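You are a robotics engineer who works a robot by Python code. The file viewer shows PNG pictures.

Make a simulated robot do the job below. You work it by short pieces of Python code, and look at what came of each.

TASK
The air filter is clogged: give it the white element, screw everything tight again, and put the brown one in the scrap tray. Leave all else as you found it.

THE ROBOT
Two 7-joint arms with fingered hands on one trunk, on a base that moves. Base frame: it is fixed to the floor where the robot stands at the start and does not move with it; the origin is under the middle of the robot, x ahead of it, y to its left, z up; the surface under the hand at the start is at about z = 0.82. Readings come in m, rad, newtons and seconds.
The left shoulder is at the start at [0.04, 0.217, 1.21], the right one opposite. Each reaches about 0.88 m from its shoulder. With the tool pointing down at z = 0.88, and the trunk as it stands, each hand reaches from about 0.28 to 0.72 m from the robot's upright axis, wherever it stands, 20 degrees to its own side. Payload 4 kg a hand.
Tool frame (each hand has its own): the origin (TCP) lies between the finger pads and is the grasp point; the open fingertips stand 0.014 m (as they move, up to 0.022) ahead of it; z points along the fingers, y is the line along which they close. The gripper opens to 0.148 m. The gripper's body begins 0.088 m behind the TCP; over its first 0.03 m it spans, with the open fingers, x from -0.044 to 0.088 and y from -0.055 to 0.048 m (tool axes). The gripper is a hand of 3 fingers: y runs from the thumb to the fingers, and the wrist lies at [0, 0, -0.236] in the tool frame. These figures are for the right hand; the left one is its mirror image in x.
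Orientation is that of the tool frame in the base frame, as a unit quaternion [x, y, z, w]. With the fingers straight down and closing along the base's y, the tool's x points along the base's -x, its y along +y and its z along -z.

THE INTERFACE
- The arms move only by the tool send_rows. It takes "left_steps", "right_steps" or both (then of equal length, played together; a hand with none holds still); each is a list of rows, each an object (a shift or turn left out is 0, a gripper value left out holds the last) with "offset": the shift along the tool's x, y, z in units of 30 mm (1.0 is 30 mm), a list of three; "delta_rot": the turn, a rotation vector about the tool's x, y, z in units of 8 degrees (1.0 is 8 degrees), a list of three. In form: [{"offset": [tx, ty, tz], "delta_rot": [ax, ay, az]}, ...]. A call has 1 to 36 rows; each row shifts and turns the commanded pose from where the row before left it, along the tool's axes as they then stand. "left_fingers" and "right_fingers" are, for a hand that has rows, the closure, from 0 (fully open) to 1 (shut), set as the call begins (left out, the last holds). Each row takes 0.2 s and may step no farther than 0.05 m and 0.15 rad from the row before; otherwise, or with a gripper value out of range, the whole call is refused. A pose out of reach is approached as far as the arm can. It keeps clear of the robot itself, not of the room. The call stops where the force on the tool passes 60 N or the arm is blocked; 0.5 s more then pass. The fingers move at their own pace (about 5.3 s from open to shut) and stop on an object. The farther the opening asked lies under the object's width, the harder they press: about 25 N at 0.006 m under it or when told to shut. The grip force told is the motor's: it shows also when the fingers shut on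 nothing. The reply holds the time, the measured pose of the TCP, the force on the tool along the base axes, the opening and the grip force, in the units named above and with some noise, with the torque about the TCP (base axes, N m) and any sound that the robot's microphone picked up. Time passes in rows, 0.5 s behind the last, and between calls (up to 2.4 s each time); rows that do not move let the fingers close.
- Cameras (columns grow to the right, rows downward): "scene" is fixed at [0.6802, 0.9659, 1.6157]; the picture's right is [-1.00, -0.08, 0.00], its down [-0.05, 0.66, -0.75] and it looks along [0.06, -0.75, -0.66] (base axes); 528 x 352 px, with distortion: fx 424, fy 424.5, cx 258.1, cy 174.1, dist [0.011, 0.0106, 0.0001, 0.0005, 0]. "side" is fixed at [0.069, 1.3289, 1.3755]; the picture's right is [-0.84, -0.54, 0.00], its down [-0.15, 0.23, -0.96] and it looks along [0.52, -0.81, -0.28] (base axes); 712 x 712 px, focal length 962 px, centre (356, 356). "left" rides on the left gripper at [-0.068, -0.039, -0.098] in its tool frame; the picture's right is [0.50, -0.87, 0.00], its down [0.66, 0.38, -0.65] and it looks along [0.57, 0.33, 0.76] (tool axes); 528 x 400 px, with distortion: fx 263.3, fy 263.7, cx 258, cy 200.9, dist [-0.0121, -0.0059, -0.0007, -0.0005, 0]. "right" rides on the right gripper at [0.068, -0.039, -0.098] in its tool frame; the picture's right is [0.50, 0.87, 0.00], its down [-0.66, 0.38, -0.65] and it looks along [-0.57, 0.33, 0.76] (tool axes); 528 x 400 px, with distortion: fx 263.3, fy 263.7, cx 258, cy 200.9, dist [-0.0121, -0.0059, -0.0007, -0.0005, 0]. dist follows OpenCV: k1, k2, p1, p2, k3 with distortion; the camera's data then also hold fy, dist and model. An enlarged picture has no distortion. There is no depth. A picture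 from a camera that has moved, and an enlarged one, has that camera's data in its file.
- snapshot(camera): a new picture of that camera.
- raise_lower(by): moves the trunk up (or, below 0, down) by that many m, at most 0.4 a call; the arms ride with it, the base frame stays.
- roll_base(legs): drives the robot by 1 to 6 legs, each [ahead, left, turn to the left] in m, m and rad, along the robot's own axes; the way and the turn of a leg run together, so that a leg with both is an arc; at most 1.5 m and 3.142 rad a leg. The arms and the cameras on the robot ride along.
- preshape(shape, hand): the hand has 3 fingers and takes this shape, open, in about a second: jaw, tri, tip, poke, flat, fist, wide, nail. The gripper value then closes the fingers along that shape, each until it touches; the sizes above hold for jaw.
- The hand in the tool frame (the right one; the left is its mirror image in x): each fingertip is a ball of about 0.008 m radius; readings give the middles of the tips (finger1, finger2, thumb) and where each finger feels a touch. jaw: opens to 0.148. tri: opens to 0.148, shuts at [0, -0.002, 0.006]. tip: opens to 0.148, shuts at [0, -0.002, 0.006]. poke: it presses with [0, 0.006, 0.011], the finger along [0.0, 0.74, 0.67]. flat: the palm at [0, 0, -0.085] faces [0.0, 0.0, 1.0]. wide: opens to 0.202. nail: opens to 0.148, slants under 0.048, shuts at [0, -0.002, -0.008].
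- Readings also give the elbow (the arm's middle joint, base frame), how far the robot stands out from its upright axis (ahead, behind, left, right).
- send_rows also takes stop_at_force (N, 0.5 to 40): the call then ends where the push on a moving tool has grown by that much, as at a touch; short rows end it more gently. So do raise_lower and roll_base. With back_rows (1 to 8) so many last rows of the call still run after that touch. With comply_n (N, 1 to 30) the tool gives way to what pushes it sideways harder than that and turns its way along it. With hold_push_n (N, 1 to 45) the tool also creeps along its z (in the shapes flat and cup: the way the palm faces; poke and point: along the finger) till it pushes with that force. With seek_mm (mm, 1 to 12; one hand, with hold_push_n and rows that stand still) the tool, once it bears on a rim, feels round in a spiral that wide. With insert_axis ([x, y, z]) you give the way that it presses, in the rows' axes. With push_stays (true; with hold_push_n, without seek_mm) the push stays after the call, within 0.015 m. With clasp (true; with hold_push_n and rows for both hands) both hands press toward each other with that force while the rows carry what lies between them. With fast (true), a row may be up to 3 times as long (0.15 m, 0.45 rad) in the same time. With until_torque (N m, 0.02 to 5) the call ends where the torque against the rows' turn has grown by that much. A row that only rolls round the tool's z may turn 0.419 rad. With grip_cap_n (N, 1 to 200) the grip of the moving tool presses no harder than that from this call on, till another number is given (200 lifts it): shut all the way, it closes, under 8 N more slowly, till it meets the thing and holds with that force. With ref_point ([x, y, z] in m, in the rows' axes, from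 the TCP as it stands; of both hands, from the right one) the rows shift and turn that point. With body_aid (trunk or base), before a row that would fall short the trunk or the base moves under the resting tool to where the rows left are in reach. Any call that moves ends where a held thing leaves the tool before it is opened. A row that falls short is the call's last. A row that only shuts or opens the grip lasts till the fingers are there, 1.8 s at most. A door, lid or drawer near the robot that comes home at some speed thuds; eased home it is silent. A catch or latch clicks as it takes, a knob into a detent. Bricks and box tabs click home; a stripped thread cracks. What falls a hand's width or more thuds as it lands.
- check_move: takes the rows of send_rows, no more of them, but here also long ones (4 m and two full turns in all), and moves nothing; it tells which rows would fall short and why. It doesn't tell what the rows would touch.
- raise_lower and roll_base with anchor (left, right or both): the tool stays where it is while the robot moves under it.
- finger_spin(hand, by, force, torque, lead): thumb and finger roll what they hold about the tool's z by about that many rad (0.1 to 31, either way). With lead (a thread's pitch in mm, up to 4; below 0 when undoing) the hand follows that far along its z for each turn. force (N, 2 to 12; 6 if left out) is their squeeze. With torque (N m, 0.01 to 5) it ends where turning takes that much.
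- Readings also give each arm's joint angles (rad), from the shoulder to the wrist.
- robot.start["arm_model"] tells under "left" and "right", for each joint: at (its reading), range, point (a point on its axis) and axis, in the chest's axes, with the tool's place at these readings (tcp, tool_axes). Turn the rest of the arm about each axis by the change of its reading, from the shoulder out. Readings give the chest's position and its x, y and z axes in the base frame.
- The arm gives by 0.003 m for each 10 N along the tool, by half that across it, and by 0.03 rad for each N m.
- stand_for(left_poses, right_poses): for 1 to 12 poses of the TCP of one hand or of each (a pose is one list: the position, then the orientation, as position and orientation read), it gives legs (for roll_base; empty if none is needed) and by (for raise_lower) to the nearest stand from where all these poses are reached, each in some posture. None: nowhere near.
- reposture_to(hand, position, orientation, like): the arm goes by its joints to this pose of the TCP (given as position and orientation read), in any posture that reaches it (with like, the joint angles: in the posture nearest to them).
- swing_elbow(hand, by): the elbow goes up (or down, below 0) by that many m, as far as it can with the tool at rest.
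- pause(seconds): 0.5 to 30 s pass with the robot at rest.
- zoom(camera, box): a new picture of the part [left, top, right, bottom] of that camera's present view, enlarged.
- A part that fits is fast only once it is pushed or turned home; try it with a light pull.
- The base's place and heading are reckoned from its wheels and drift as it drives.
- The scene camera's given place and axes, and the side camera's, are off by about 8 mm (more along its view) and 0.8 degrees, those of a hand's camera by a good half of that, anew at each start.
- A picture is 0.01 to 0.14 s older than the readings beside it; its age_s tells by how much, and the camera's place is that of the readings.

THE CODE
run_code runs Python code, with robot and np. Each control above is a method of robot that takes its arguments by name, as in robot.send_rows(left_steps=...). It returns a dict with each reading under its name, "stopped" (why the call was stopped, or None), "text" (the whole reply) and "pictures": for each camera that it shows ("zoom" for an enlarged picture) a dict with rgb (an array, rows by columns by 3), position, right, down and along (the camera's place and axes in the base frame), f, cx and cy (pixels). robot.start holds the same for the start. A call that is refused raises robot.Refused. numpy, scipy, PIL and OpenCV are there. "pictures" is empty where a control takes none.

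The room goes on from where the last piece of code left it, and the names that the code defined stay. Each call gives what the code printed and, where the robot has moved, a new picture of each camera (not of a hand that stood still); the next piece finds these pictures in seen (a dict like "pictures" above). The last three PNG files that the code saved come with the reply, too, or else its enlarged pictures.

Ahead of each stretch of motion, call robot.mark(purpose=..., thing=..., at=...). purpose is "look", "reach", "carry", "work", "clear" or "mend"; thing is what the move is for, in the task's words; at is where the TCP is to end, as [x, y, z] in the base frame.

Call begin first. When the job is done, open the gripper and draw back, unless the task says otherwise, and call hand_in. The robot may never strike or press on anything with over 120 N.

Request:
begin()

```text
The code runs in /workdir/runs/start0.
clock: 0.0
left_position: [0.3946, 0.2218, 1.1477]
left_orientation: [-0.001, 1.0, -0.002, -0.001]
left_ft_force: [0.3, 0.2, 0.1]
left_wrist_torque: [0.0, -0.02, -0.01]
left_finger_gap: 0.1478
left_gripper_force: 0.0
left_shape: jaw
left_fingertips: [[-0.0711, 0.0408, 0.0059], [0.0717, 0.0406, 0.0063], [0.0001, -0.0817, 0.0063]]
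left_joint angles: [1.929, 0.841, -1.424, 2.056, -1.988, 2.283, -1.115]
left_elbow: [0.2881, 0.4688, 1.3072]
right_position: [0.4419, -0.0953, 1.1326]
right_orientation: [0.001, 1.0, -0.001, -0.001]
right_ft_force: [0.3, 0.0, -0.2]
right_wrist_torque: [0.0, 0.0, 0.01]
right_finger_gap: 0.1479
right_gripper_force: 0.1
right_shape: jaw
right_fingertips: [[0.0707, 0.0405, 0.006], [-0.0711, 0.0413, 0.0065], [0.0004, -0.0825, 0.0056]]
right_joint angles: [1.874, 0.48, -1.457, 1.831, -1.995, 2.161, 2.215]
right_elbow: [0.3619, -0.3616, 1.3149]
trunk travel left (down, up): [-0.381, 0.125]
robot x, y, heading: [0.0031, -0.0012, 0.001]
stands out: [0.525, 0.276, 0.538, 0.42]
chest position: [0.0043, -0.0001, 1.2095]
chest axes: [[1.0, 0.0, -0.0044], [0.0, 1.0, -0.0006], [0.0044, 0.0006, 1.0]]
at 0 s; pictures: scene, right, left, side
```

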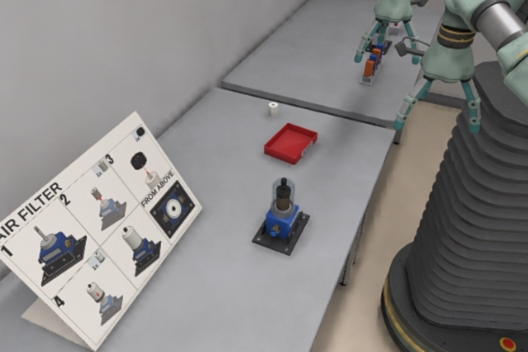

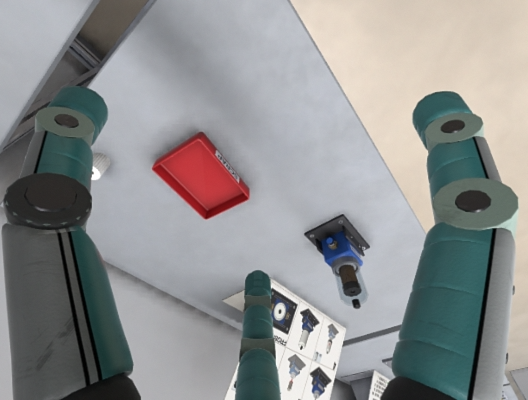

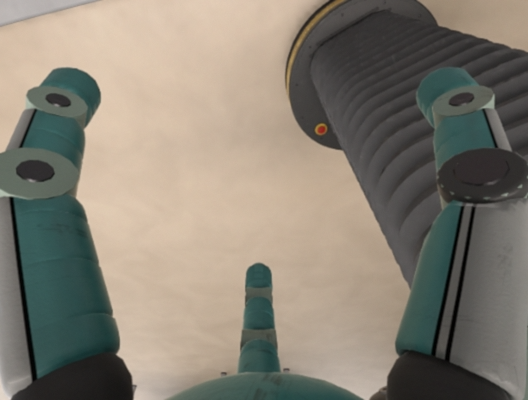

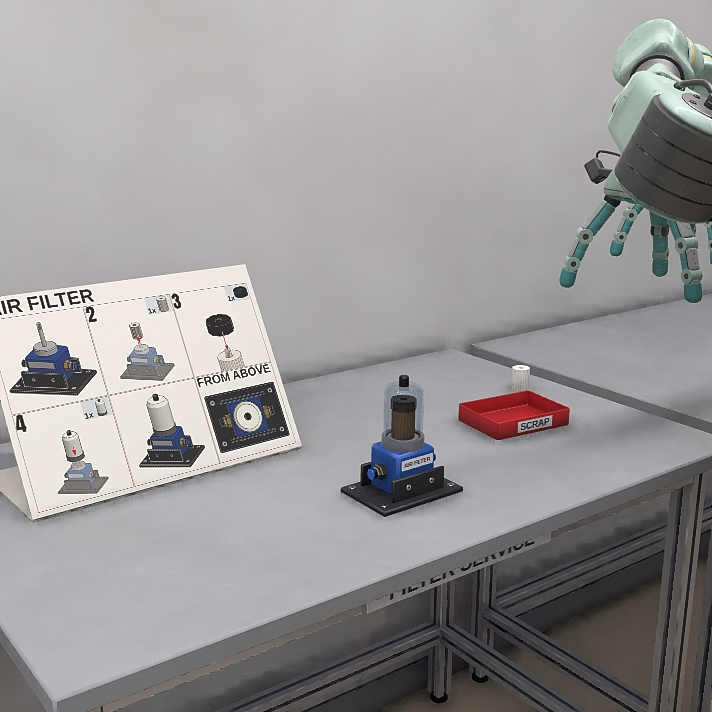

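```python
from PIL import Image
import os
def save(p,name):
    Image.fromarray(np.asarray(p['rgb']).astype('uint8')).save(name)
def zoom(cam,box,name=None):
    r=robot.zoom(camera=cam,box=box)
    p=r['pictures']['zoom']
    if name: save(p,name)
    return p
z1=zoom('side',[330,360,480,525],'a.png')
z2=zoom('side',[0,255,310,530],'b.png')
z3=zoom('scene',[235,165,330,260],'c.png')
print({k:(v if k!='rgb' else v.shape) for k,v in z1.items()})
print(robot.start.keys())
print(robot.start['arm_model'])
```

```text
{'position': array([0.069 , 1.3289, 1.3755]), 'right': array([-0.839 , -0.5442,  0.    ]), 'down': array([-0.1506,  0.2322, -0.9609]), 'along': array([ 0.5229, -0.8062, -0.2767]), 'f': 4152.5, 'cx': 144.6, 'cy': -17.3, 'age_s': 0.06, 'rgb': (712, 712, 3)}
dict_keys(['stopped', 'text', 'clock', 'left_position', 'left_orientation', 'left_ft_force', 'left_wrist_torque', 'left_finger_gap', 'left_gripper_force', 'left_shape', 'left_fingertips', 'left_joint angles', 'left_elbow', 'right_position', 'right_orientation', 'right_ft_force', 'right_wrist_torque', 'right_finger_gap', 'right_gripper_force', 'right_shape', 'right_fingertips', 'right_joint angles', 'right_elbow', 'trunk travel left (down, up)', 'robot x, y, heading', 'stands out', 'chest position', 'chest axes', 'pictures', 'arm_model'])
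{'left': {'at': [1.92876, 0.84177, -1.42367, 2.05565, -1.98758, 2.28202, -1.11509], 'range': [[-1.15192, 2.96706], [-0.40143, 2.56563], [-2.56563, 2.56563], [0.03491, 2.51327], [-2.86234, 2.86234], [-2.86234, 2.86234], [-3.00197, 3.00197]], 'point': [[0.0347, 0.1457, 0.0011], [0.0347, 0.2158, 0.0011], [0.1029, 0.2975, 0.027], [0.2813, 0.4684, 0.0995], [0.3312, 0.3962, 0.1329], [0.383, 0.2204, 0.1786], [0.3834, 0.2204, 0.1236]], 'axis': [[0.0, -1.0, -0.0006], [-0.3544, -0.0006, 0.9351], [-0.6228, -0.7457, -0.2365], [0.4528, -0.0971, -0.8863], [-0.2742, 0.9307, -0.2421], [0.3758, 0.7788, 0.5023], [-0.0072, 0.0008, 1.0]], 'slides': [False, False, False, False, False, False, False], 'tcp': [0.3847, 0.2202, -0.0571], 'tool_axes': [[-1.0, -0.0021, -0.0072], [-0.0021, 1.0, -0.0008], [0.0072, -0.0008, -1.0]]}, 'right': {'at': [1.87501, 0.47962, -1.45735, 1.83068, -1.99543, 2.16089, 2.21412], 'range': [[-1.15192, 2.96706], [-0.40143, 2.56563], [-2.56563, 2.56563], [0.03491, 2.51327], [-2.86234, 2.86234], [-2.86234, 2.86234], [-3.00197, 3.00197]], 'point': [[0.0347, -0.1472, 0.0009], [0.0347, -0.2173, 0.0008], [0.1273, -0.2679, 0.0303], [0.3555, -0.3594, 0.1066], [0.3984, -0.2798, 0.1315], [0.4308, -0.0965, 0.1636], [0.4312, -0.0964, 0.1086]], 'axis': [[0.0, -1.0, -0.0006], [0.3038, 0.0006, -0.9527], [0.8452, -0.4616, 0.2692], [-0.3516, -0.1009, 0.9307], [0.1717, 0.9704, 0.1701], [-0.5148, 0.6946, -0.5025], [0.0071, 0.0019, -1.0]], 'slides': [False, False, False, False, False, False, False], 'tcp': [0.4325, -0.096, -0.0721], 'tool_axes': [[-1.0, 0.0016, -0.0071], [0.0016, 1.0, 0.0019], [0.0071, 0.0019, -1.0]]}}
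at 0 s; pictures: a.png, b.png, c.png
```

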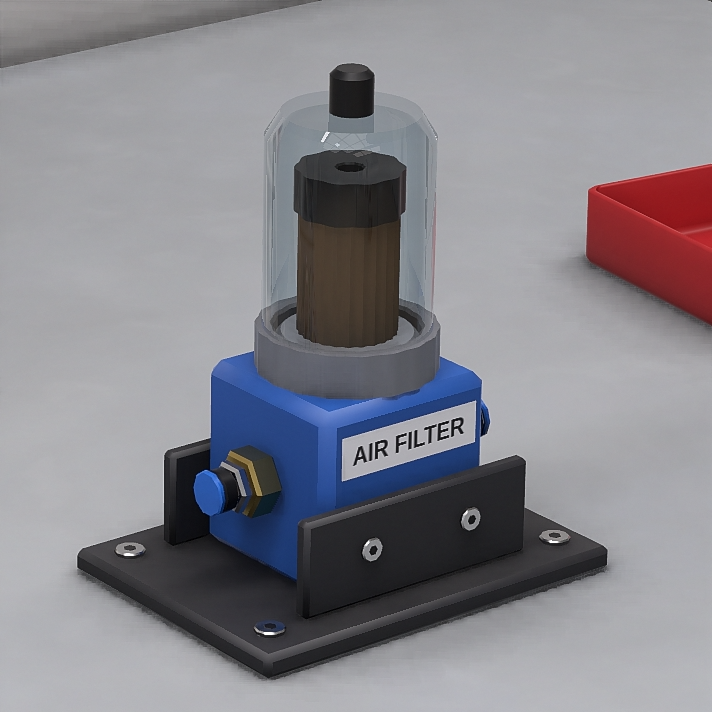

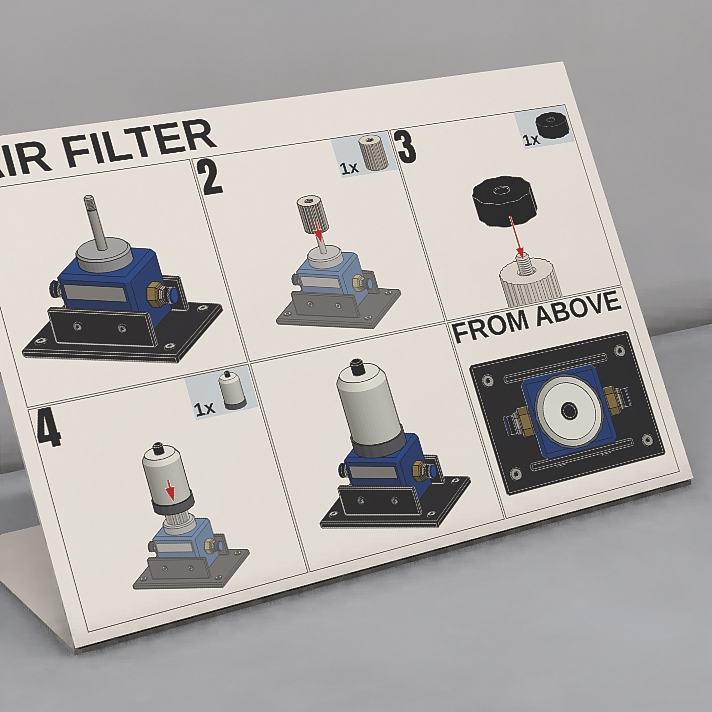

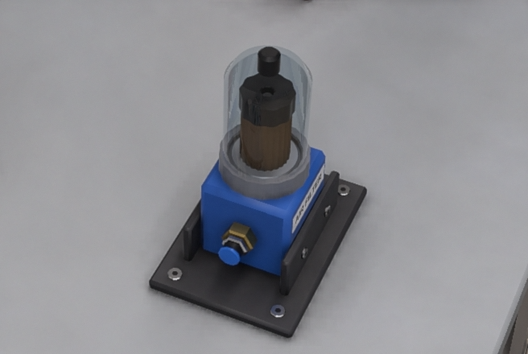

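```python
z4=zoom('side',[0,305,120,425],'a.png')
z5=zoom('side',[165,275,275,385],'b.png')
z6=zoom('side',[445,340,585,480],'c.png')
```

```text
at 0 s; pictures: a.png, b.png, c.png
```

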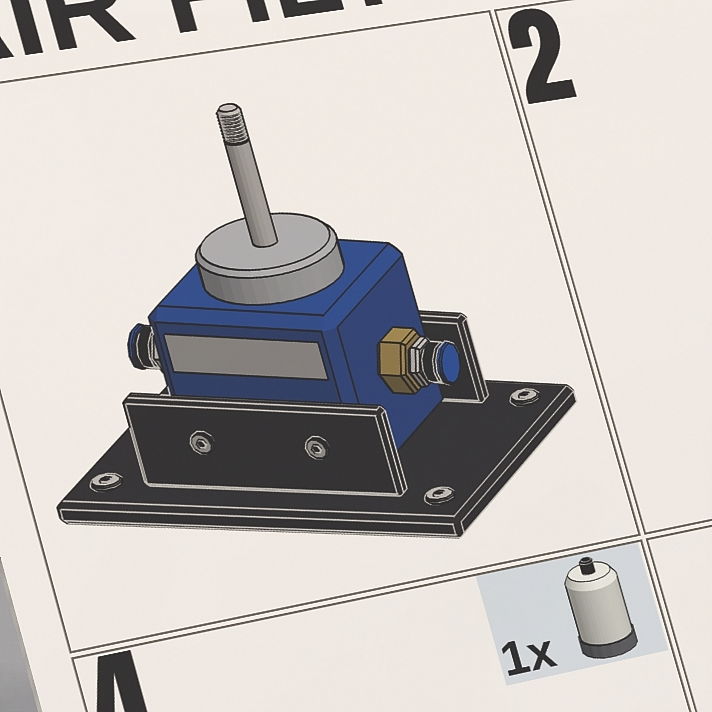

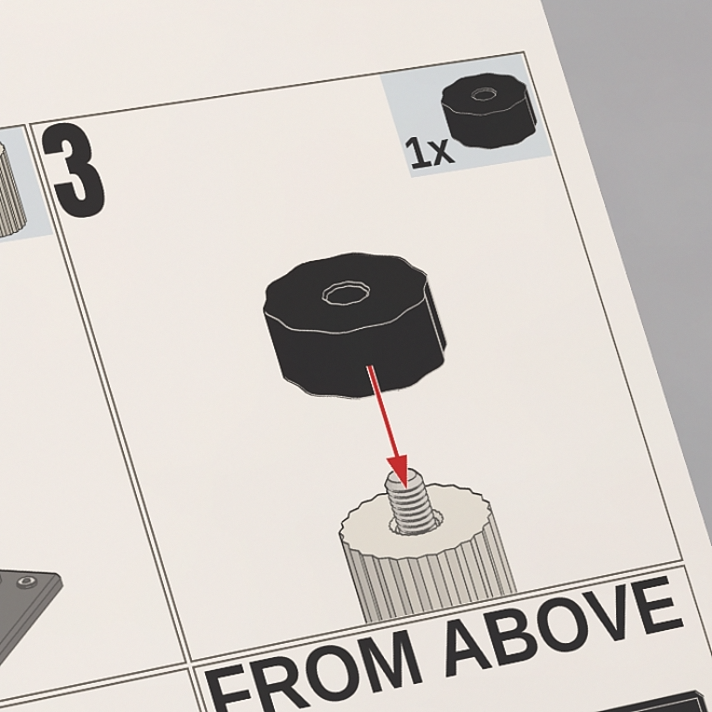

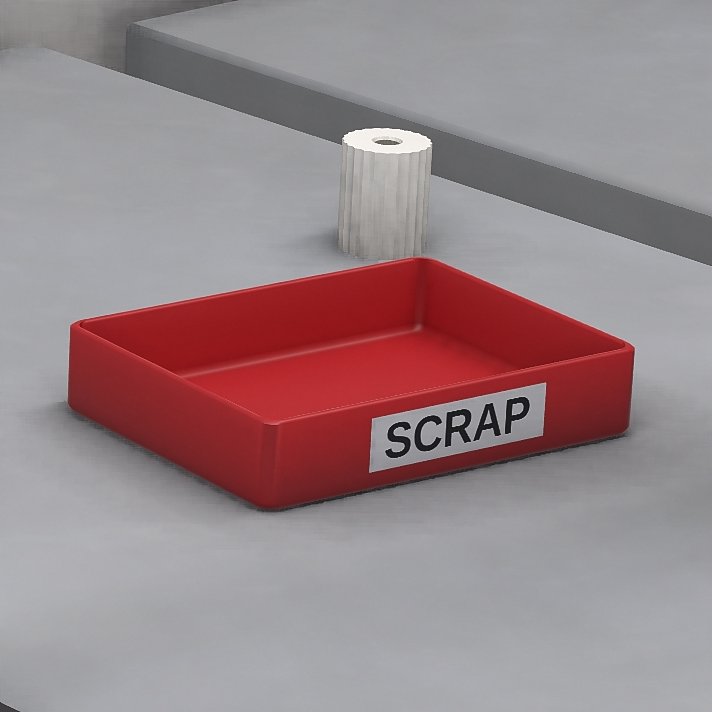

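```python
z7=zoom('side',[30,385,150,505],'a.png')
z8=zoom('scene',[245,90,335,170],'b.png')
z9=zoom('right',[290,205,390,315],'c.png')
```

```text
at 0 s; pictures: a.png, b.png, c.png
```

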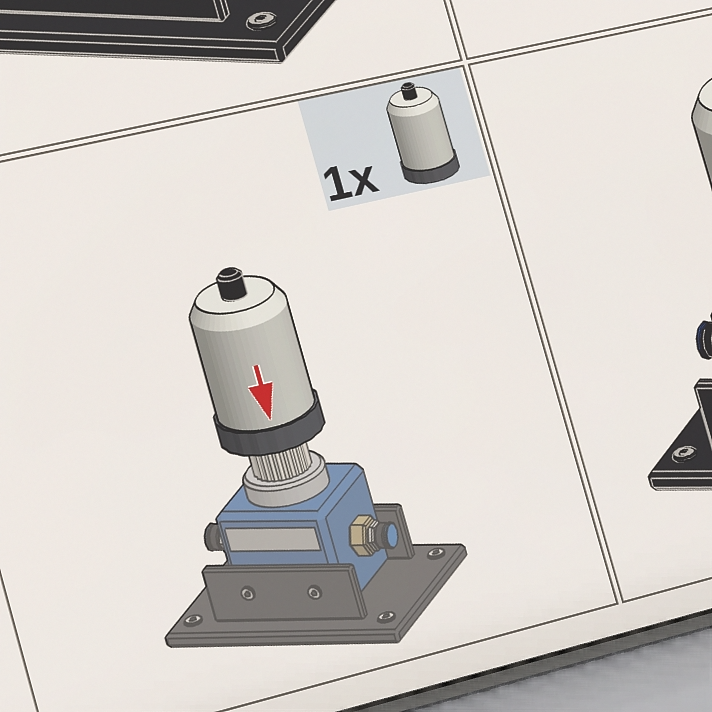

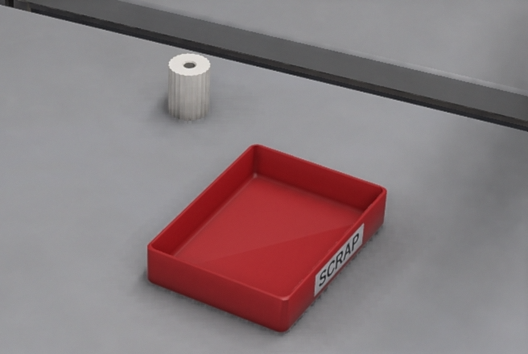

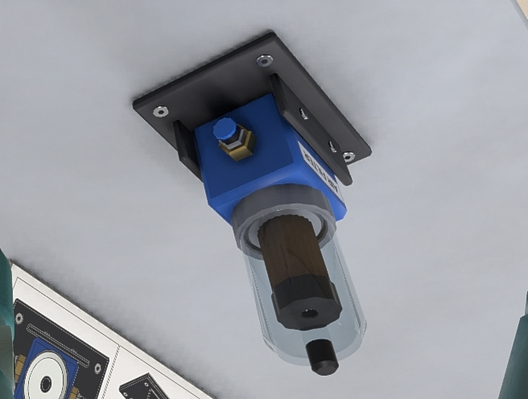

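```python
from scipy.spatial.transform import Rotation as Rot
from scipy.optimize import least_squares
np.set_printoptions(precision=4,suppress=True,linewidth=150)
def ray(p,uv):
    d=np.array(p['along'])+np.array(p['right'])*(uv[0]-p['cx'])/p['f']+np.array(p['down'])*(uv[1]-p['cy'])/p.get('fy',p['f'])
    return np.array(p['position'],float),d/np.linalg.norm(d)
def tri(obs):
    A=np.zeros((3,3));b=np.zeros(3)
    rs=[ray(p,uv) for p,uv in obs]
    for o,d in rs:
        M=np.eye(3)-np.outer(d,d);A+=M;b+=M@o
    x=np.linalg.solve(A,b)
    return x,np.array([np.linalg.norm(np.cross(x-o,d)) for o,d in rs])
def onz(p,uv,z):
    o,d=ray(p,uv);return o+d*(z-o[2])/d[2]
def proj(p,X):
    v=np.array(X)-np.array(p['position']);z=v@p['along']
    return np.array([p['cx']+p['f']*(v@p['right'])/z,p['cy']+p.get('fy',p['f'])*(v@p['down'])/z])
print('knob',tri([(z1,(352,69)),(z3,(269.5,52)),(z9,(324.5,367))]))
print('nut',tri([(z1,(350,167)),(z3,(267,91)),(z9,(310,313))]))
print('s1',tri([(z1,(130,549)),(z3,(175,273))]))
print('s2',tri([(z1,(270,628)),(z3,(278,310)),(z9,(349,156))]))
print('s3',tri([(z1,(554,537)),(z3,(344,189)),(z9,(265,60))]))
print('white',tri([(z6,(387,141)),(z8,(189.5,65))]))
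for a,b in [((72,323),(149,246)),((272,424),(286,301)),((632,346),(386,190)),((422,257),(254,144))]:
    print('tray',tri([(z6,a),(z8,b)]))
z10=zoom('right',[70,110,260,230],'a.png')
print({k:(v if k!='rgb' else v.shape) for k,v in z10.items()})
print({k:(v if k!='rgb' else v.shape) for k,v in robot.start['pictures']['right'].items()})
```

```text
knob (array([0.6838, 0.2634, 0.9891]), array([0.0047, 0.0087, 0.0059]))
nut (array([0.6838, 0.2647, 0.958 ]), array([0.0042, 0.0084, 0.0059]))
s1 (array([0.7295, 0.3217, 0.8425]), array([0.0017, 0.0017]))
s2 (array([0.6702, 0.3327, 0.8325]), array([0.003 , 0.0078, 0.0062]))
s3 (array([0.6292, 0.2248, 0.832 ]), array([0.0036, 0.0085, 0.0066]))
white (array([ 0.7223, -0.2146,  0.8744]), array([0.0056, 0.0056]))
tray (array([ 0.7385, -0.007 ,  0.8648]), array([0.0038, 0.0038]))
tray (array([0.6481, 0.0379, 0.8617]), array([0.0043, 0.0043]))
tray (array([ 0.5817, -0.0867,  0.8623]), array([0.005, 0.005]))
tray (array([ 0.6728, -0.1326,  0.8633]), array([0.0049, 0.0049]))
{'position': array([ 0.3738, -0.1343,  1.2309]), 'right': array([-0.498 ,  0.8671,  0.0015]), 'down': array([0.6562, 0.3757, 0.6543]), 'along': array([ 0.5668,  0.3269, -0.7562]), 'f': 725.4, 'cx': 522.4, 'cy': 285.0, 'age_s': 0.04, 'rgb': (399, 528, 3)}
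{'position': array([ 0.3738, -0.1343,  1.2309]), 'right': array([-0.498 ,  0.8671,  0.0015]), 'down': array([0.6562, 0.3757, 0.6543]), 'along': array([ 0.5668,  0.3269, -0.7562]), 'f': 263.3, 'cx': 258.0, 'cy': 200.9, 'fy': 263.7, 'dist': array([-0.0121, -0.0059, -0.0007, -0.0005,  0.    ]), 'model': 'radial', 'age_s': 0.04, 'rgb': (400, 528, 3)}
at 0 s; pictures: a.png
```

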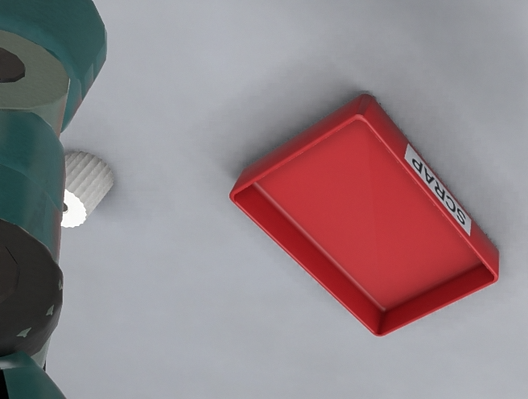

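```python
S=robot.start
def tips(r,h):
    R=Rot.from_quat(r[h+'_orientation']).as_matrix()
    return np.array(r[h+'_position'])+np.array(r[h+'_fingertips'])@R.T
import cv2
def draw(p,pts,name,scale=1):
    im=np.ascontiguousarray(np.asarray(p['rgb']).astype('uint8')).copy()
    if scale!=1: im=cv2.resize(im,None,fx=scale,fy=scale,interpolation=cv2.INTER_CUBIC)
    for X in pts:
        u=(proj(p,X)+0.5)*scale-0.5
        cv2.circle(im,(int(round(u[0]*16)),int(round(u[1]*16))),24,(255,0,0),-1,cv2.LINE_AA,4)
    Image.fromarray(im).save(name)
T0=np.vstack([tips(S,'left'),tips(S,'right')])
print(T0)
z11=zoom('side',[545,170,712,337]); draw(z11,T0,'a.png')
z12=zoom('scene',[340,20,500,150]); draw(z12,T0,'b.png',2)
z13=zoom('right',[0,0,528,400]); draw(z13,T0[3:],'c.png',2)
for z in (z11,z12,z13): print(np.array([proj(z,X) for X in T0]), z['f'],z['cx'],z['cy'])
```

```text
[[ 0.4656  0.2627  1.1415]
 [ 0.3228  0.2622  1.1414]
 [ 0.3947  0.1401  1.1417]
 [ 0.3713 -0.0547  1.1267]
 [ 0.5131 -0.0542  1.1259]
 [ 0.4413 -0.1778  1.1272]]
[[ 91.3262 494.13  ]
 [620.182  556.5666]
 [479.0441 447.6509]
 [720.3521 402.7732]
 [295.2237 363.8184]
 [603.0344 328.6198]] 4102.7 -805.8 793.0
[[202.5523 280.1398]
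 [407.8359 289.1573]
 [268.587  195.0501]
 [246.6936 101.0872]
 [ 91.0943  96.5302]
 [152.1693  42.0262]] 1157.9 -176.0 419.4
[[558.7545 352.502 ]
 [809.9457 285.138 ]
 [596.5215 287.0775]
 [428.0008 102.3078]
 [256.7722 271.9835]
 [ 80.6984 101.5155]] 252.4 256.8 199.8
at 0 s; pictures: a.png, b.png, c.png
```

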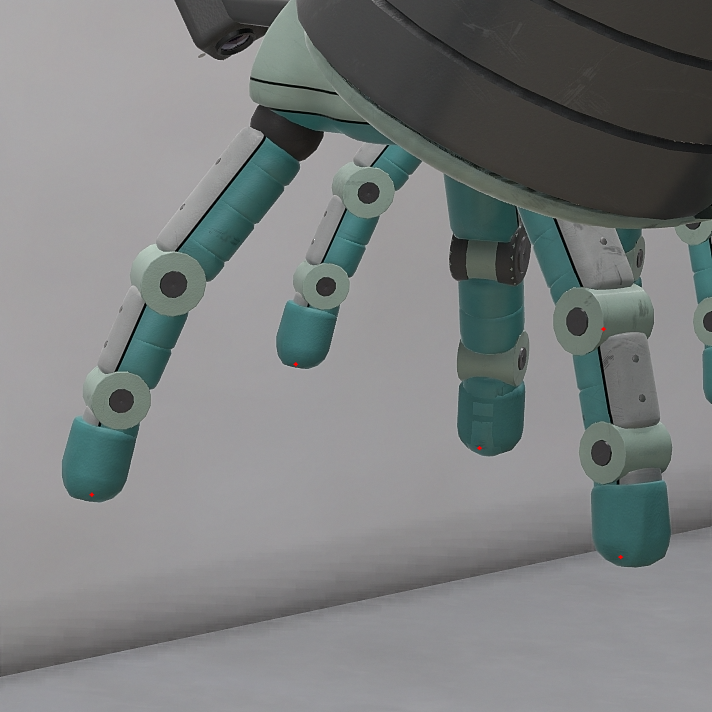

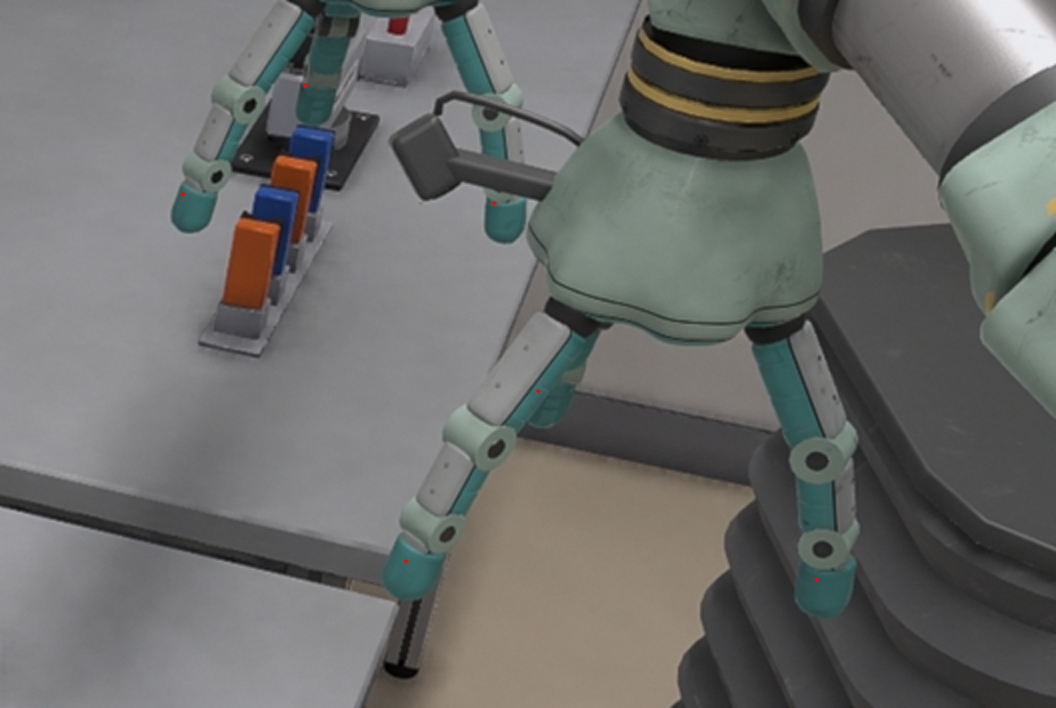

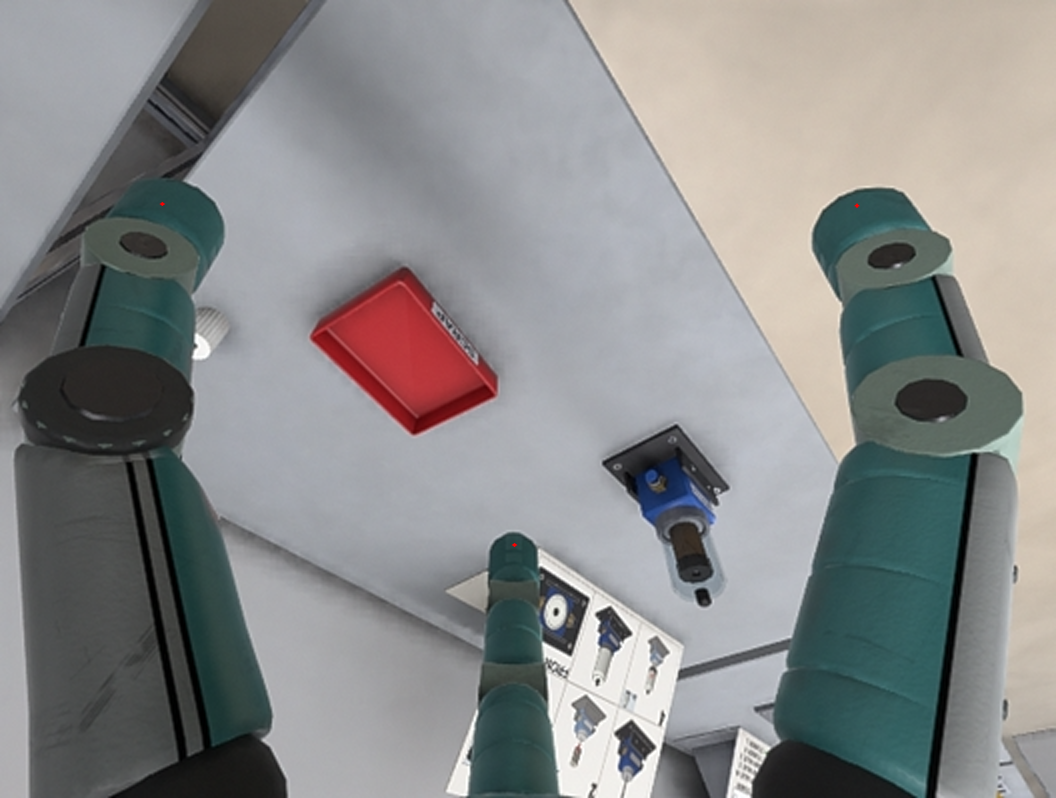

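```python
CAMS=['side','scene','right','left']
CORR={c:np.zeros(6) for c in CAMS}
def corr(p,cam,c=None):
    c=CORR[cam] if c is None else c
    M=np.array([p['right'],p['down'],p['along']]).T
    M2=M@Rot.from_rotvec(c[3:]).as_matrix()
    q=dict(p);q['position']=np.array(p['position'])+M@c[:3];q['right'],q['down'],q['along']=M2.T
    return q
OBS=[] # cam,pic,name or xyz,uv,sigma(m)
def add(cam,p,n,uv,s=0.0005): OBS.append((cam,p,n,np.array(uv,float),s))
for i,uv in [(0,(95,473)),(1,(631,537)),(2,(490,429)),(4,(303,345))]: add('side',z11,T0[i],uv,0.0015)
for i,uv in enumerate([(411,577),(824,593),(546,409),(505,226),(190,215),(314,108)]): add('scene',z12,T0[i],np.array(uv)/2,0.0015)
for i,uv in [(3,(868,228)),(5,(168,222)),(4,(514,552))]: add('right',z13,T0[i],np.array(uv)/2,0.003)
for n,a,b,c in [('knob',(352,69),(269.5,52),(324.5,367)),('nut',(350,167),(267,91),(310,313)),('s1',(130,549),(175,273),None),('s2',(270,628),(278,310),(349,156)),('s3',(554,537),(344,189),(265,60))]:
    add('side',z1,n,a);add('scene',z3,n,b)
    if c: add('right',z9,n,c)
for n,a,b,c in [('white',(387,141),(189.5,65),(63,207)),('t1',(72,323),(149,246),(379,335)),('t2',(272,424),(286,301),(497,279)),('t3',(632,346),(386,190),(359,113)),('t4',(422,257),(254,144),(231,196))]:
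    s=0.0005 if n=='white' else 0.0015
    add('side',z6,n,a,s);add('scene',z8,n,b,s);add('right',z10,n,c,0.0015)
CONS=[lambda P:(P['knob'][:2]-P['nut'][:2])/0.0003, lambda P:np.array([P['s1'][2]-P['s2'][2],P['s1'][2]-P['s3'][2]])/0.0002,
      lambda P:np.array([P['t1'][2]-P[k][2] for k in('t2','t3','t4')])/0.0003]
def BA(verbose=True):
    names=sorted({o[2] for o in OBS if isinstance(o[2],str)})
    x0=[CORR[c] for c in CAMS]
    for n in names:
        oo=[(corr(o[1],o[0]),o[3]) for o in OBS if isinstance(o[2],str) and o[2]==n]
        x0.append(tri(oo)[0] if len(oo)>1 else onz(oo[0][0],oo[0][1],0.85))
    x0=np.concatenate(x0)
    def f(x):
        C={c:x[6*i:6*i+6] for i,c in enumerate(CAMS)}
        P={n:x[24+3*i:27+3*i] for i,n in enumerate(names)}
        r=[]
        for cam,p,n,uv,s in OBS:
            q=corr(p,cam,C[cam]);X=P[n] if isinstance(n,str) else n
            z=(X-q['position'])@q['along']
            r.append((proj(q,X)-uv)*z/q['f']/s)
        for c in CAMS:
            k=1 if c in('side','scene') else 0.55
            r.append(C[c]/(k*np.array([.006,.006,.01,.01,.01,.01])))
        for g in CONS: r.append(g(P))
        return np.concatenate(r)
    s=least_squares(f,x0,x_scale=0.001)
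    cov=np.linalg.pinv(s.jac.T@s.jac);sd=np.sqrt(np.diag(cov))
    for i,c in enumerate(CAMS): CORR[c]=s.x[6*i:6*i+6]
    P={n:s.x[24+3*i:27+3*i] for i,n in enumerate(names)}
    if verbose:
        print('cost',s.cost,'n',len(s.fun))
        for c in CAMS: print(c,CORR[c])
        for i,n in enumerate(names): print(n,P[n],sd[24+3*i:27+3*i])
        for i,o in enumerate(OBS):
            if np.abs(s.fun[2*i:2*i+2]).max()>2: print('  big',i,o[0],o[2],s.fun[2*i:2*i+2])
    return P
P=BA()
```

```text
cost 9.859489194201604 n 115
side [ 0.001   0.0014  0.009  -0.0037 -0.0004 -0.0026]
scene [ 0.0005  0.0014 -0.007   0.0094 -0.0071  0.0018]
right [-0.0004 -0.0028 -0.002   0.004   0.0004 -0.0055]
left [ 0. -0. -0. -0. -0.  0.]
knob [0.6851 0.2604 0.9863] [0.0015 0.0018 0.0013]
nut [0.6851 0.2606 0.9549] [0.0015 0.0018 0.0014]
s1 [0.7389 0.3031 0.8287] [0.0021 0.002  0.0017]
s2 [0.6713 0.3285 0.8287] [0.0018 0.0019 0.0017]
s3 [0.6306 0.2201 0.8287] [0.0016 0.0018 0.0017]
t1 [ 0.7514 -0.0396  0.8481] [0.002  0.0022 0.0018]
t2 [0.6582 0.0101 0.8481] [0.0017 0.002  0.0018]
t3 [ 0.5903 -0.1191  0.848 ] [0.0016 0.0021 0.0018]
t4 [ 0.6843 -0.1678  0.8481] [0.0018 0.0024 0.0018]
white [ 0.7362 -0.2551  0.8584] [0.0018 0.0028 0.0021]
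at 0 s; pictures: none, as the robot has not moved
```

```python
def circ(c,r,n=48):
    a=np.linspace(0,2*np.pi,n,endpoint=False)
    return np.array(c)+np.c_[r*np.cos(a),r*np.sin(a),0*a]
def drawc(p,cs,name,scale=1,rad=10):
    im=np.ascontiguousarray(np.asarray(p['rgb']).astype('uint8')).copy()
    if scale!=1: im=cv2.resize(im,None,fx=scale,fy=scale,interpolation=cv2.INTER_CUBIC)
    cols=[(255,0,0),(0,255,0),(255,255,0),(255,0,255),(0,255,255)]
    for k,pts in enumerate(cs):
        for X in pts:
            u=(proj(p,X)+0.5)*scale-0.5
            cv2.circle(im,(int(round(u[0]*16)),int(round(u[1]*16))),rad,cols[k%5],-1,cv2.LINE_AA,4)
    Image.fromarray(im).save(name)
ax=P['nut'][:2]
cs=[circ([*ax,z],r) for z,r in [(0.973,0.007),(0.973,0.021),(0.9655,0.027),(0.955,0.0175),(0.941,0.0175),(0.903,0.016),(0.902,0.029),(0.890,0.029)]]
drawc(corr(z1,'side'),cs,'a.png',1.5)
w=P['white']
drawc(corr(z6,'side'),[circ(w,0.016),circ(w-[0,0,0.038],0.016),circ(w,0.005,16)],'b.png',1.5)
print(onz(corr(z1,'side'),(272,678),0.82),onz(corr(z3,'scene'),(291,337),0.82))
qd=[0,1,0,0]
print(robot.stand_for(left_poses=[[0.685,0.26,0.93]+qd,[0.685,0.26,1.06]+qd])['text'])
print(robot.stand_for(right_poses=[[0.685,0.26,0.93]+qd,[0.685,0.26,1.02]+qd,[0.736,-0.255,0.845]+qd])['text'])
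print(robot.stand_for(left_poses=[[0.685,0.26,0.93]+qd,[0.685,0.26,1.06]+qd],right_poses=[[0.685,0.26,0.93]+qd,[0.685,0.26,1.02]+qd,[0.736,-0.255,0.845]+qd])['text'])
sc=corr(S['pictures']['scene'],'scene')
for uv in [(393,131),(311,351),(219,88),(201,209),(98,349)]: print(uv,onz(sc,uv,0.82))
```

```text
[0.662  0.3422 0.82  ] [0.6625 0.3421 0.82  ]
legs: [[0.15, 0.075, 0.0]]
by: 0.0
legs: [[0.15, 0.15, 0.0], [0.0, 0.0, 0.524]]
by: 0.0
legs: [[0.375, 0.3, 0.0], [0.0, 0.0, -0.262]]
by: -0.3
(393, 131) [ 0.3436 -0.187   0.82  ]
(311, 351) [0.615  0.5702 0.82  ]
(219, 88) [ 0.9485 -0.4191  0.82  ]
(201, 209) [0.8989 0.2086 0.82  ]
(98, 349) [1.0293 0.5999 0.82  ]
at 0 s; pictures: scene, side, a.png, b.png
```

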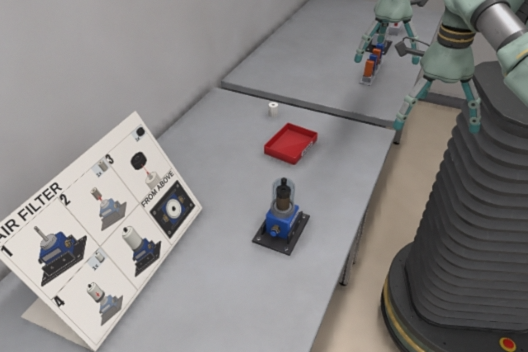

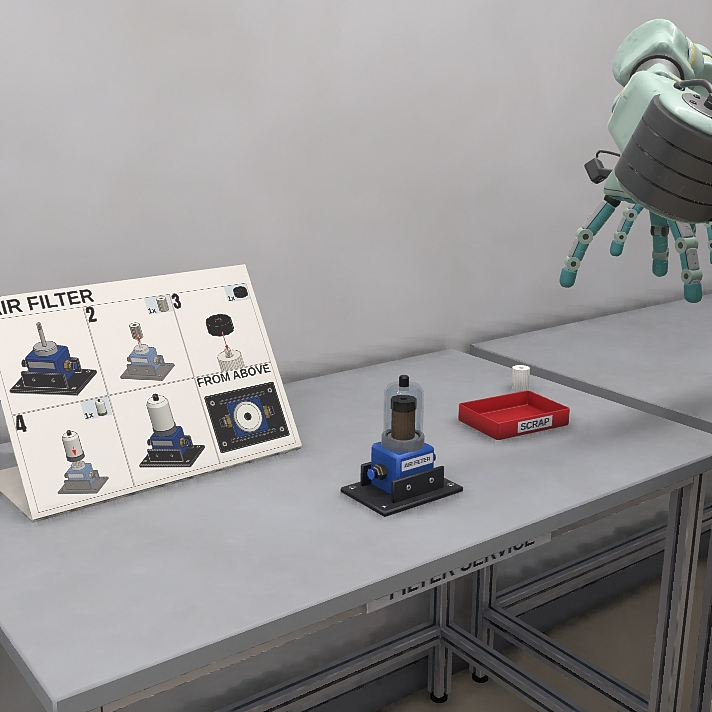

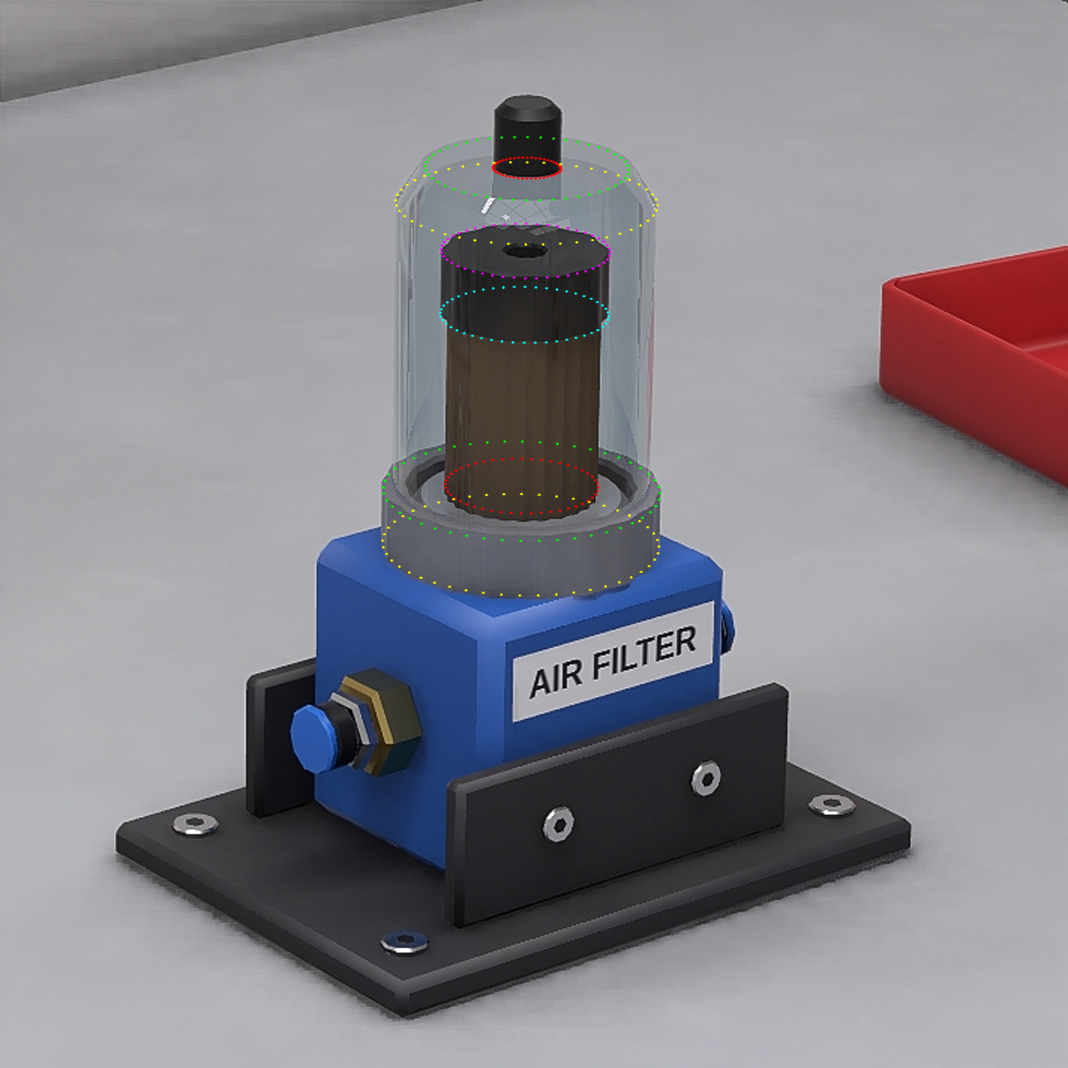

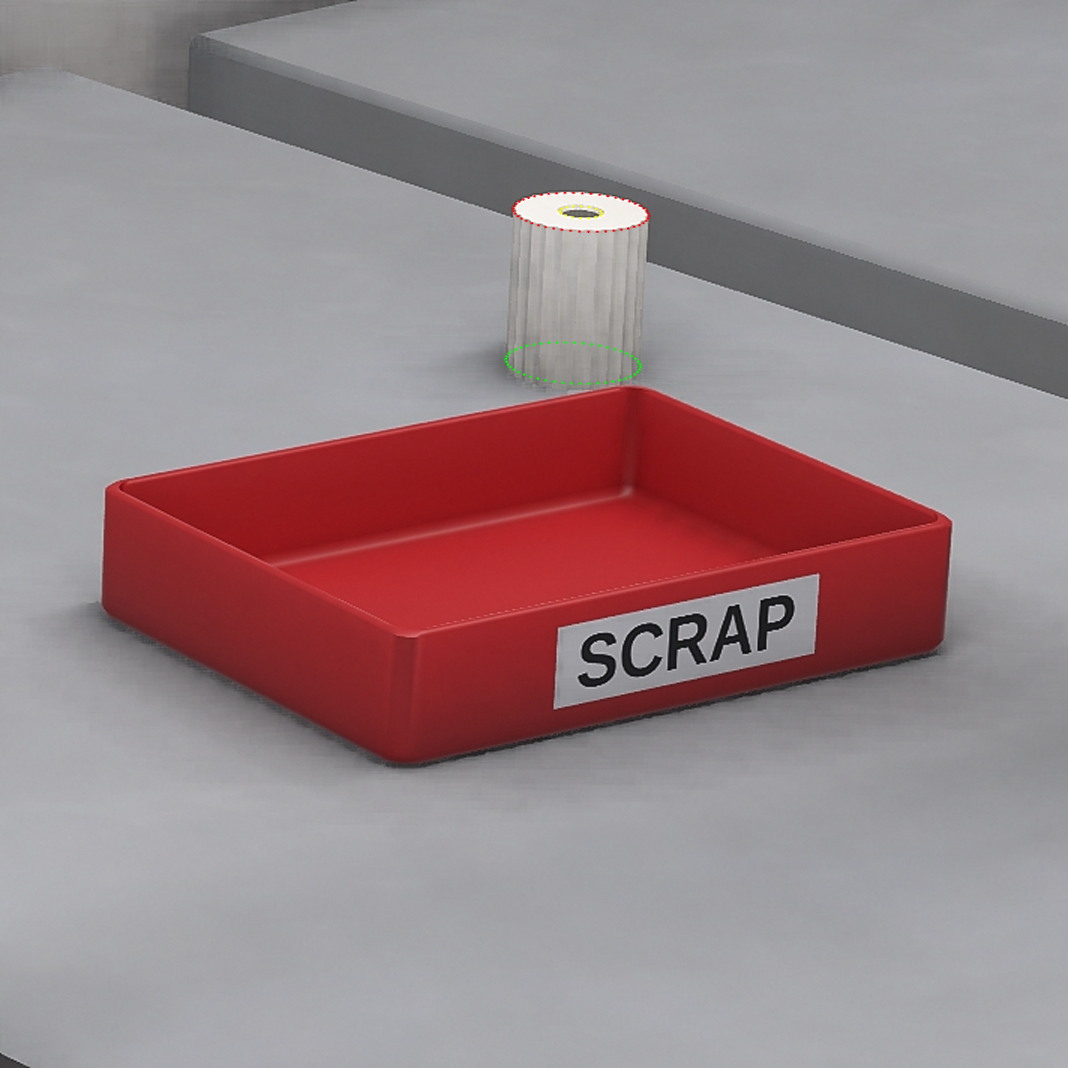

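```python
AM=S['arm_model']
def fk(h,q,full=False):
    m=AM[h];R=np.eye(3);t=np.zeros(3);pts=[]
    for i in range(7):
        a=np.array(m['axis'][i]);a=a/np.linalg.norm(a);p=np.array(m['point'][i])
        pts.append(R@p+t)
        Ri=Rot.from_rotvec(a*(q[i]-m['at'][i])).as_matrix()
        t=t+R@(p-Ri@p);R=R@Ri
    out=(R@np.array(m['tcp'])+t,R@np.array(m['tool_axes']).T)
    return out+(np.array(pts),) if full else out
def Rz(a): return Rot.from_rotvec([0,0,a]).as_matrix()
def ikbest(h,X,base,dz=0,q0=None):
    lo,hi=np.array(AM[h]['range']).T
    Xc=Rz(-base[2])@(np.array(X)-[base[0],base[1],1.2095+dz])
    q0=np.array(AM[h]['at']) if q0 is None else q0
    def f(q6):
        q=np.r_[q6,0];p,R=fk(h,q)
        mar=np.minimum(q-lo,hi-q)[:6]
        return np.r_[(p-Xc)*300,(R[:,2]-[0,0,-1])*100,np.exp(-mar/0.2),0.02*(q6-q0[:6])]
    s=least_squares(f,q0[:6],bounds=(lo[:6],hi[:6]))
    q=np.r_[s.x,0]
    return q,np.abs(s.fun[:6]).max()/300,np.minimum(q-lo,hi-q).min()
tg={'left':[(0.685,0.26,0.95),(0.685,0.26,1.05),(0.70,0.45,0.88)],'right':[(0.685,0.26,0.935),(0.685,0.26,1.01),(0.736,-0.255,0.855),(0.67,-0.08,0.86)]}
for base in [(0.2,0.15,0),(0.22,0.22,0),(0.22,0.2,0.2),(0.2,0.15,0.3),(0.18,0.12,0.3),(0.25,0.25,0)]:
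  for dz in (0,0.08):
    print(base,dz,'edge',round(0.387-(base[0]*0.941-base[1]*0.337),3),[(h[0],round(r[1],3),round(r[2],2)) for h in tg for r in [ikbest(h,X,base,dz) for X in tg[h]]])
za=zoom('scene',[300,50,528,352],'a.png')
zb=zoom('side',[480,400,712,712],'b.png')
```

```text
(0.2, 0.15, 0) 0 edge 0.249 [('l', np.float64(0.0), np.float64(0.76)), ('l', np.float64(0.0), np.float64(0.79)), ('l', np.float64(0.0), np.float64(0.75)), ('r', np.float64(0.0), np.float64(0.31)), ('r', np.float64(0.0), np.float64(0.31)), ('r', np.float64(0.0), np.float64(0.81)), ('r', np.float64(0.0), np.float64(0.7))]
(0.2, 0.15, 0) 0.08 edge 0.249 [('l', np.float64(0.0), np.float64(0.73)), ('l', np.float64(0.0), np.float64(0.76)), ('l', np.float64(0.0), np.float64(0.73)), ('r', np.float64(0.0), np.float64(0.29)), ('r', np.float64(0.0), np.float64(0.31)), ('r', np.float64(0.0), np.float64(0.83)), ('r', np.float64(0.0), np.float64(0.66))]
(0.22, 0.22, 0) 0 edge 0.254 [('l', np.float64(0.0), np.float64(0.73)), ('l', np.float64(0.0), np.float64(0.73)), ('l', np.float64(0.0), np.float64(0.72)), ('r', np.float64(0.0), np.float64(0.52)), ('r', np.float64(0.0), np.float64(0.52)), ('r', np.float64(0.0), np.float64(0.83)), ('r', np.float64(0.0), np.float64(0.66))]
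(0.22, 0.22, 0) 0.08 edge 0.254 [('l', np.float64(0.0), np.float64(0.71)), ('l', np.float64(0.0), np.float64(0.73)), ('l', np.float64(0.0), np.float64(0.68)), ('r', np.float64(0.0), np.float64(0.5)), ('r', np.float64(0.0), np.float64(0.52)), ('r', np.float64(0.0), np.float64(0.87)), ('r', np.float64(0.0), np.float64(0.65))]
(0.22, 0.2, 0.2) 0 edge 0.247 [('l', np.float64(0.0), np.float64(0.54)), ('l', np.float64(0.0), np.float64(0.54)), ('l', np.float64(0.0), np.float64(0.76)), ('r', np.float64(0.0), np.float64(0.71)), ('r', np.float64(0.0), np.float64(0.71)), ('r', np.float64(0.0), np.float64(0.82)), ('r', np.float64(0.0), np.float64(0.48))]
(0.22, 0.2, 0.2) 0.08 edge 0.247 [('l', np.float64(0.0), np.float64(0.52)), ('l', np.float64(0.0), np.float64(0.54)), ('l', np.float64(0.0), np.float64(0.72)), ('r', np.float64(0.0), np.float64(0.68)), ('r', np.float64(0.0), np.float64(0.71)), ('r', np.float64(0.0), np.float64(0.88)), ('r', np.float64(0.0), np.float64(0.6))]
(0.2, 0.15, 0.3) 0 edge 0.249 [('l', np.float64(0.0), np.float64(0.5)), ('l', np.float64(0.0), np.float64(0.5)), ('l', np.float64(0.0), np.float64(0.79)), ('r', np.float64(0.0), np.float64(0.69)), ('r', np.float64(0.0), np.float64(0.7)), ('r', np.float64(0.0), np.float64(0.81)), ('r', np.float64(0.0), np.float64(0.46))]
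(0.2, 0.15, 0.3) 0.08 edge 0.249 [('l', np.float64(0.0), np.float64(0.49)), ('l', np.float64(0.0), np.float64(0.5)), ('l', np.float64(0.0), np.float64(0.77)), ('r', np.float64(0.0), np.float64(0.67)), ('r', np.float64(0.0), np.float64(0.69)), ('r', np.float64(0.0), np.float64(0.87)), ('r', np.float64(0.0), np.float64(0.58))]
(0.18, 0.12, 0.3) 0 edge 0.258 [('l', np.float64(0.0), np.float64(0.53)), ('l', np.float64(0.0), np.float64(0.53)), ('l', np.float64(0.0), np.float64(0.8)), ('r', np.float64(0.0), np.float64(0.61)), ('r', np.float64(0.0), np.float64(0.61)), ('r', np.float64(0.0), np.float64(0.8)), ('r', np.float64(0.0), np.float64(0.53))]
(0.18, 0.12, 0.3) 0.08 edge 0.258 [('l', np.float64(0.0), np.float64(0.51)), ('l', np.float64(0.0), np.float64(0.53)), ('l', np.float64(0.0), np.float64(0.75)), ('r', np.float64(0.0), np.float64(0.58)), ('r', np.float64(0.0), np.float64(0.6)), ('r', np.float64(0.0), np.float64(0.85)), ('r', np.float64(0.0), np.float64(0.61))]
(0.25, 0.25, 0) 0 edge 0.236 [('l', np.float64(0.0), np.float64(0.67)), ('l', np.float64(0.0), np.float64(0.67)), ('l', np.float64(0.0), np.float64(0.6)), ('r', np.float64(0.0), np.float64(0.61)), ('r', np.float64(0.0), np.float64(0.62)), ('r', np.float64(0.0), np.float64(0.83)), ('r', np.float64(0.0), np.float64(0.57))]
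(0.25, 0.25, 0) 0.08 edge 0.236 [('l', np.float64(0.0), np.float64(0.65)), ('l', np.float64(0.0), np.float64(0.67)), ('l', np.float64(0.0), np.float64(0.63)), ('r', np.float64(0.0), np.float64(0.59)), ('r', np.float64(0.0), np.float64(0.61)), ('r', np.float64(0.0), np.float64(0.88)), ('r', np.float64(0.0), np.float64(0.62))]
at 0 s; pictures: a.png, b.png
```

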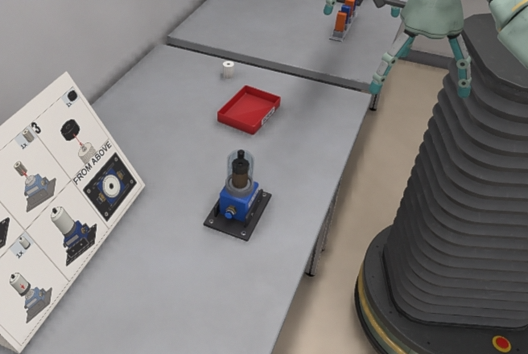

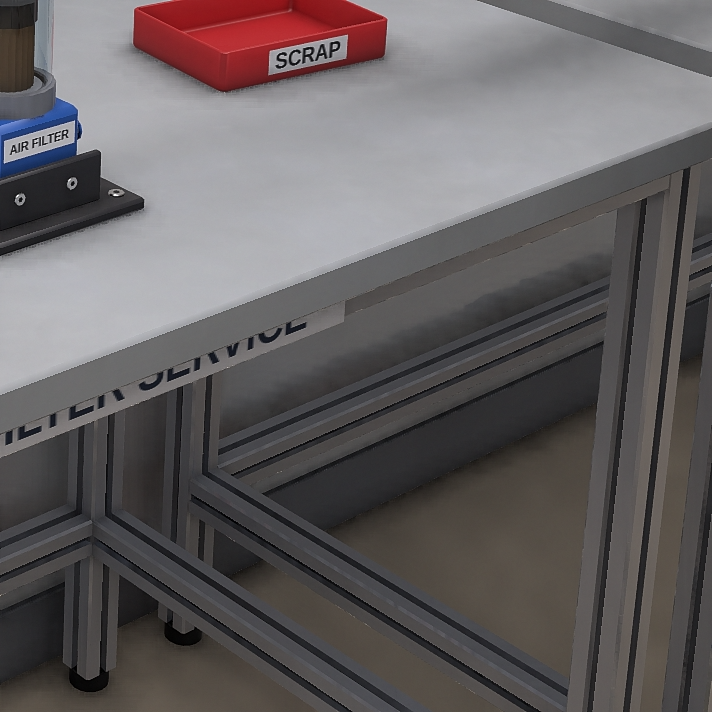

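```python
zl=zoom('left',[0,0,528,400])
for uv in [(409,285),(432,200),(458,115),(473,70)]:
    o,d=ray(sc,uv)
    print(uv,[o+d*(y-o[1])/d[1] for y in (-0.15,-0.1,0)])
def sq(hx,hy,z):
    t=np.linspace(-1,1,20)
    return np.array([[hx*a,hy*s,z] for a in t for s in(-1,1)]+[[hx*s,hy*a,z] for a in t for s in(-1,1)])
cs=[sq(0.16,0.16,0.3),sq(0.16,0.16,0.82),circ([0,0,0.25],0.276,100)]
drawc(sc,cs,'a.png',2,24);drawc(zl,cs,'b.png',2,24)
```

```text
(409, 285) [array([ 0.1263, -0.15  ,  0.0443]), array([ 0.1509, -0.1   ,  0.1145]), array([ 0.2002, -0.    ,  0.2549])]
(432, 200) [array([ 0.1609, -0.15  ,  0.5577]), array([ 0.184 , -0.1   ,  0.6051]), array([0.2302, 0.    , 0.6997])]
(458, 115) [array([ 0.1762, -0.15  ,  0.9135]), array([ 0.1986, -0.1   ,  0.9449]), array([0.2434, 0.    , 1.0078])]
(473, 70) [array([ 0.1792, -0.15  ,  1.0607]), array([ 0.2015, -0.1   ,  1.0856]), array([0.2461, 0.    , 1.1354])]
at 0 s; pictures: a.png, b.png
```

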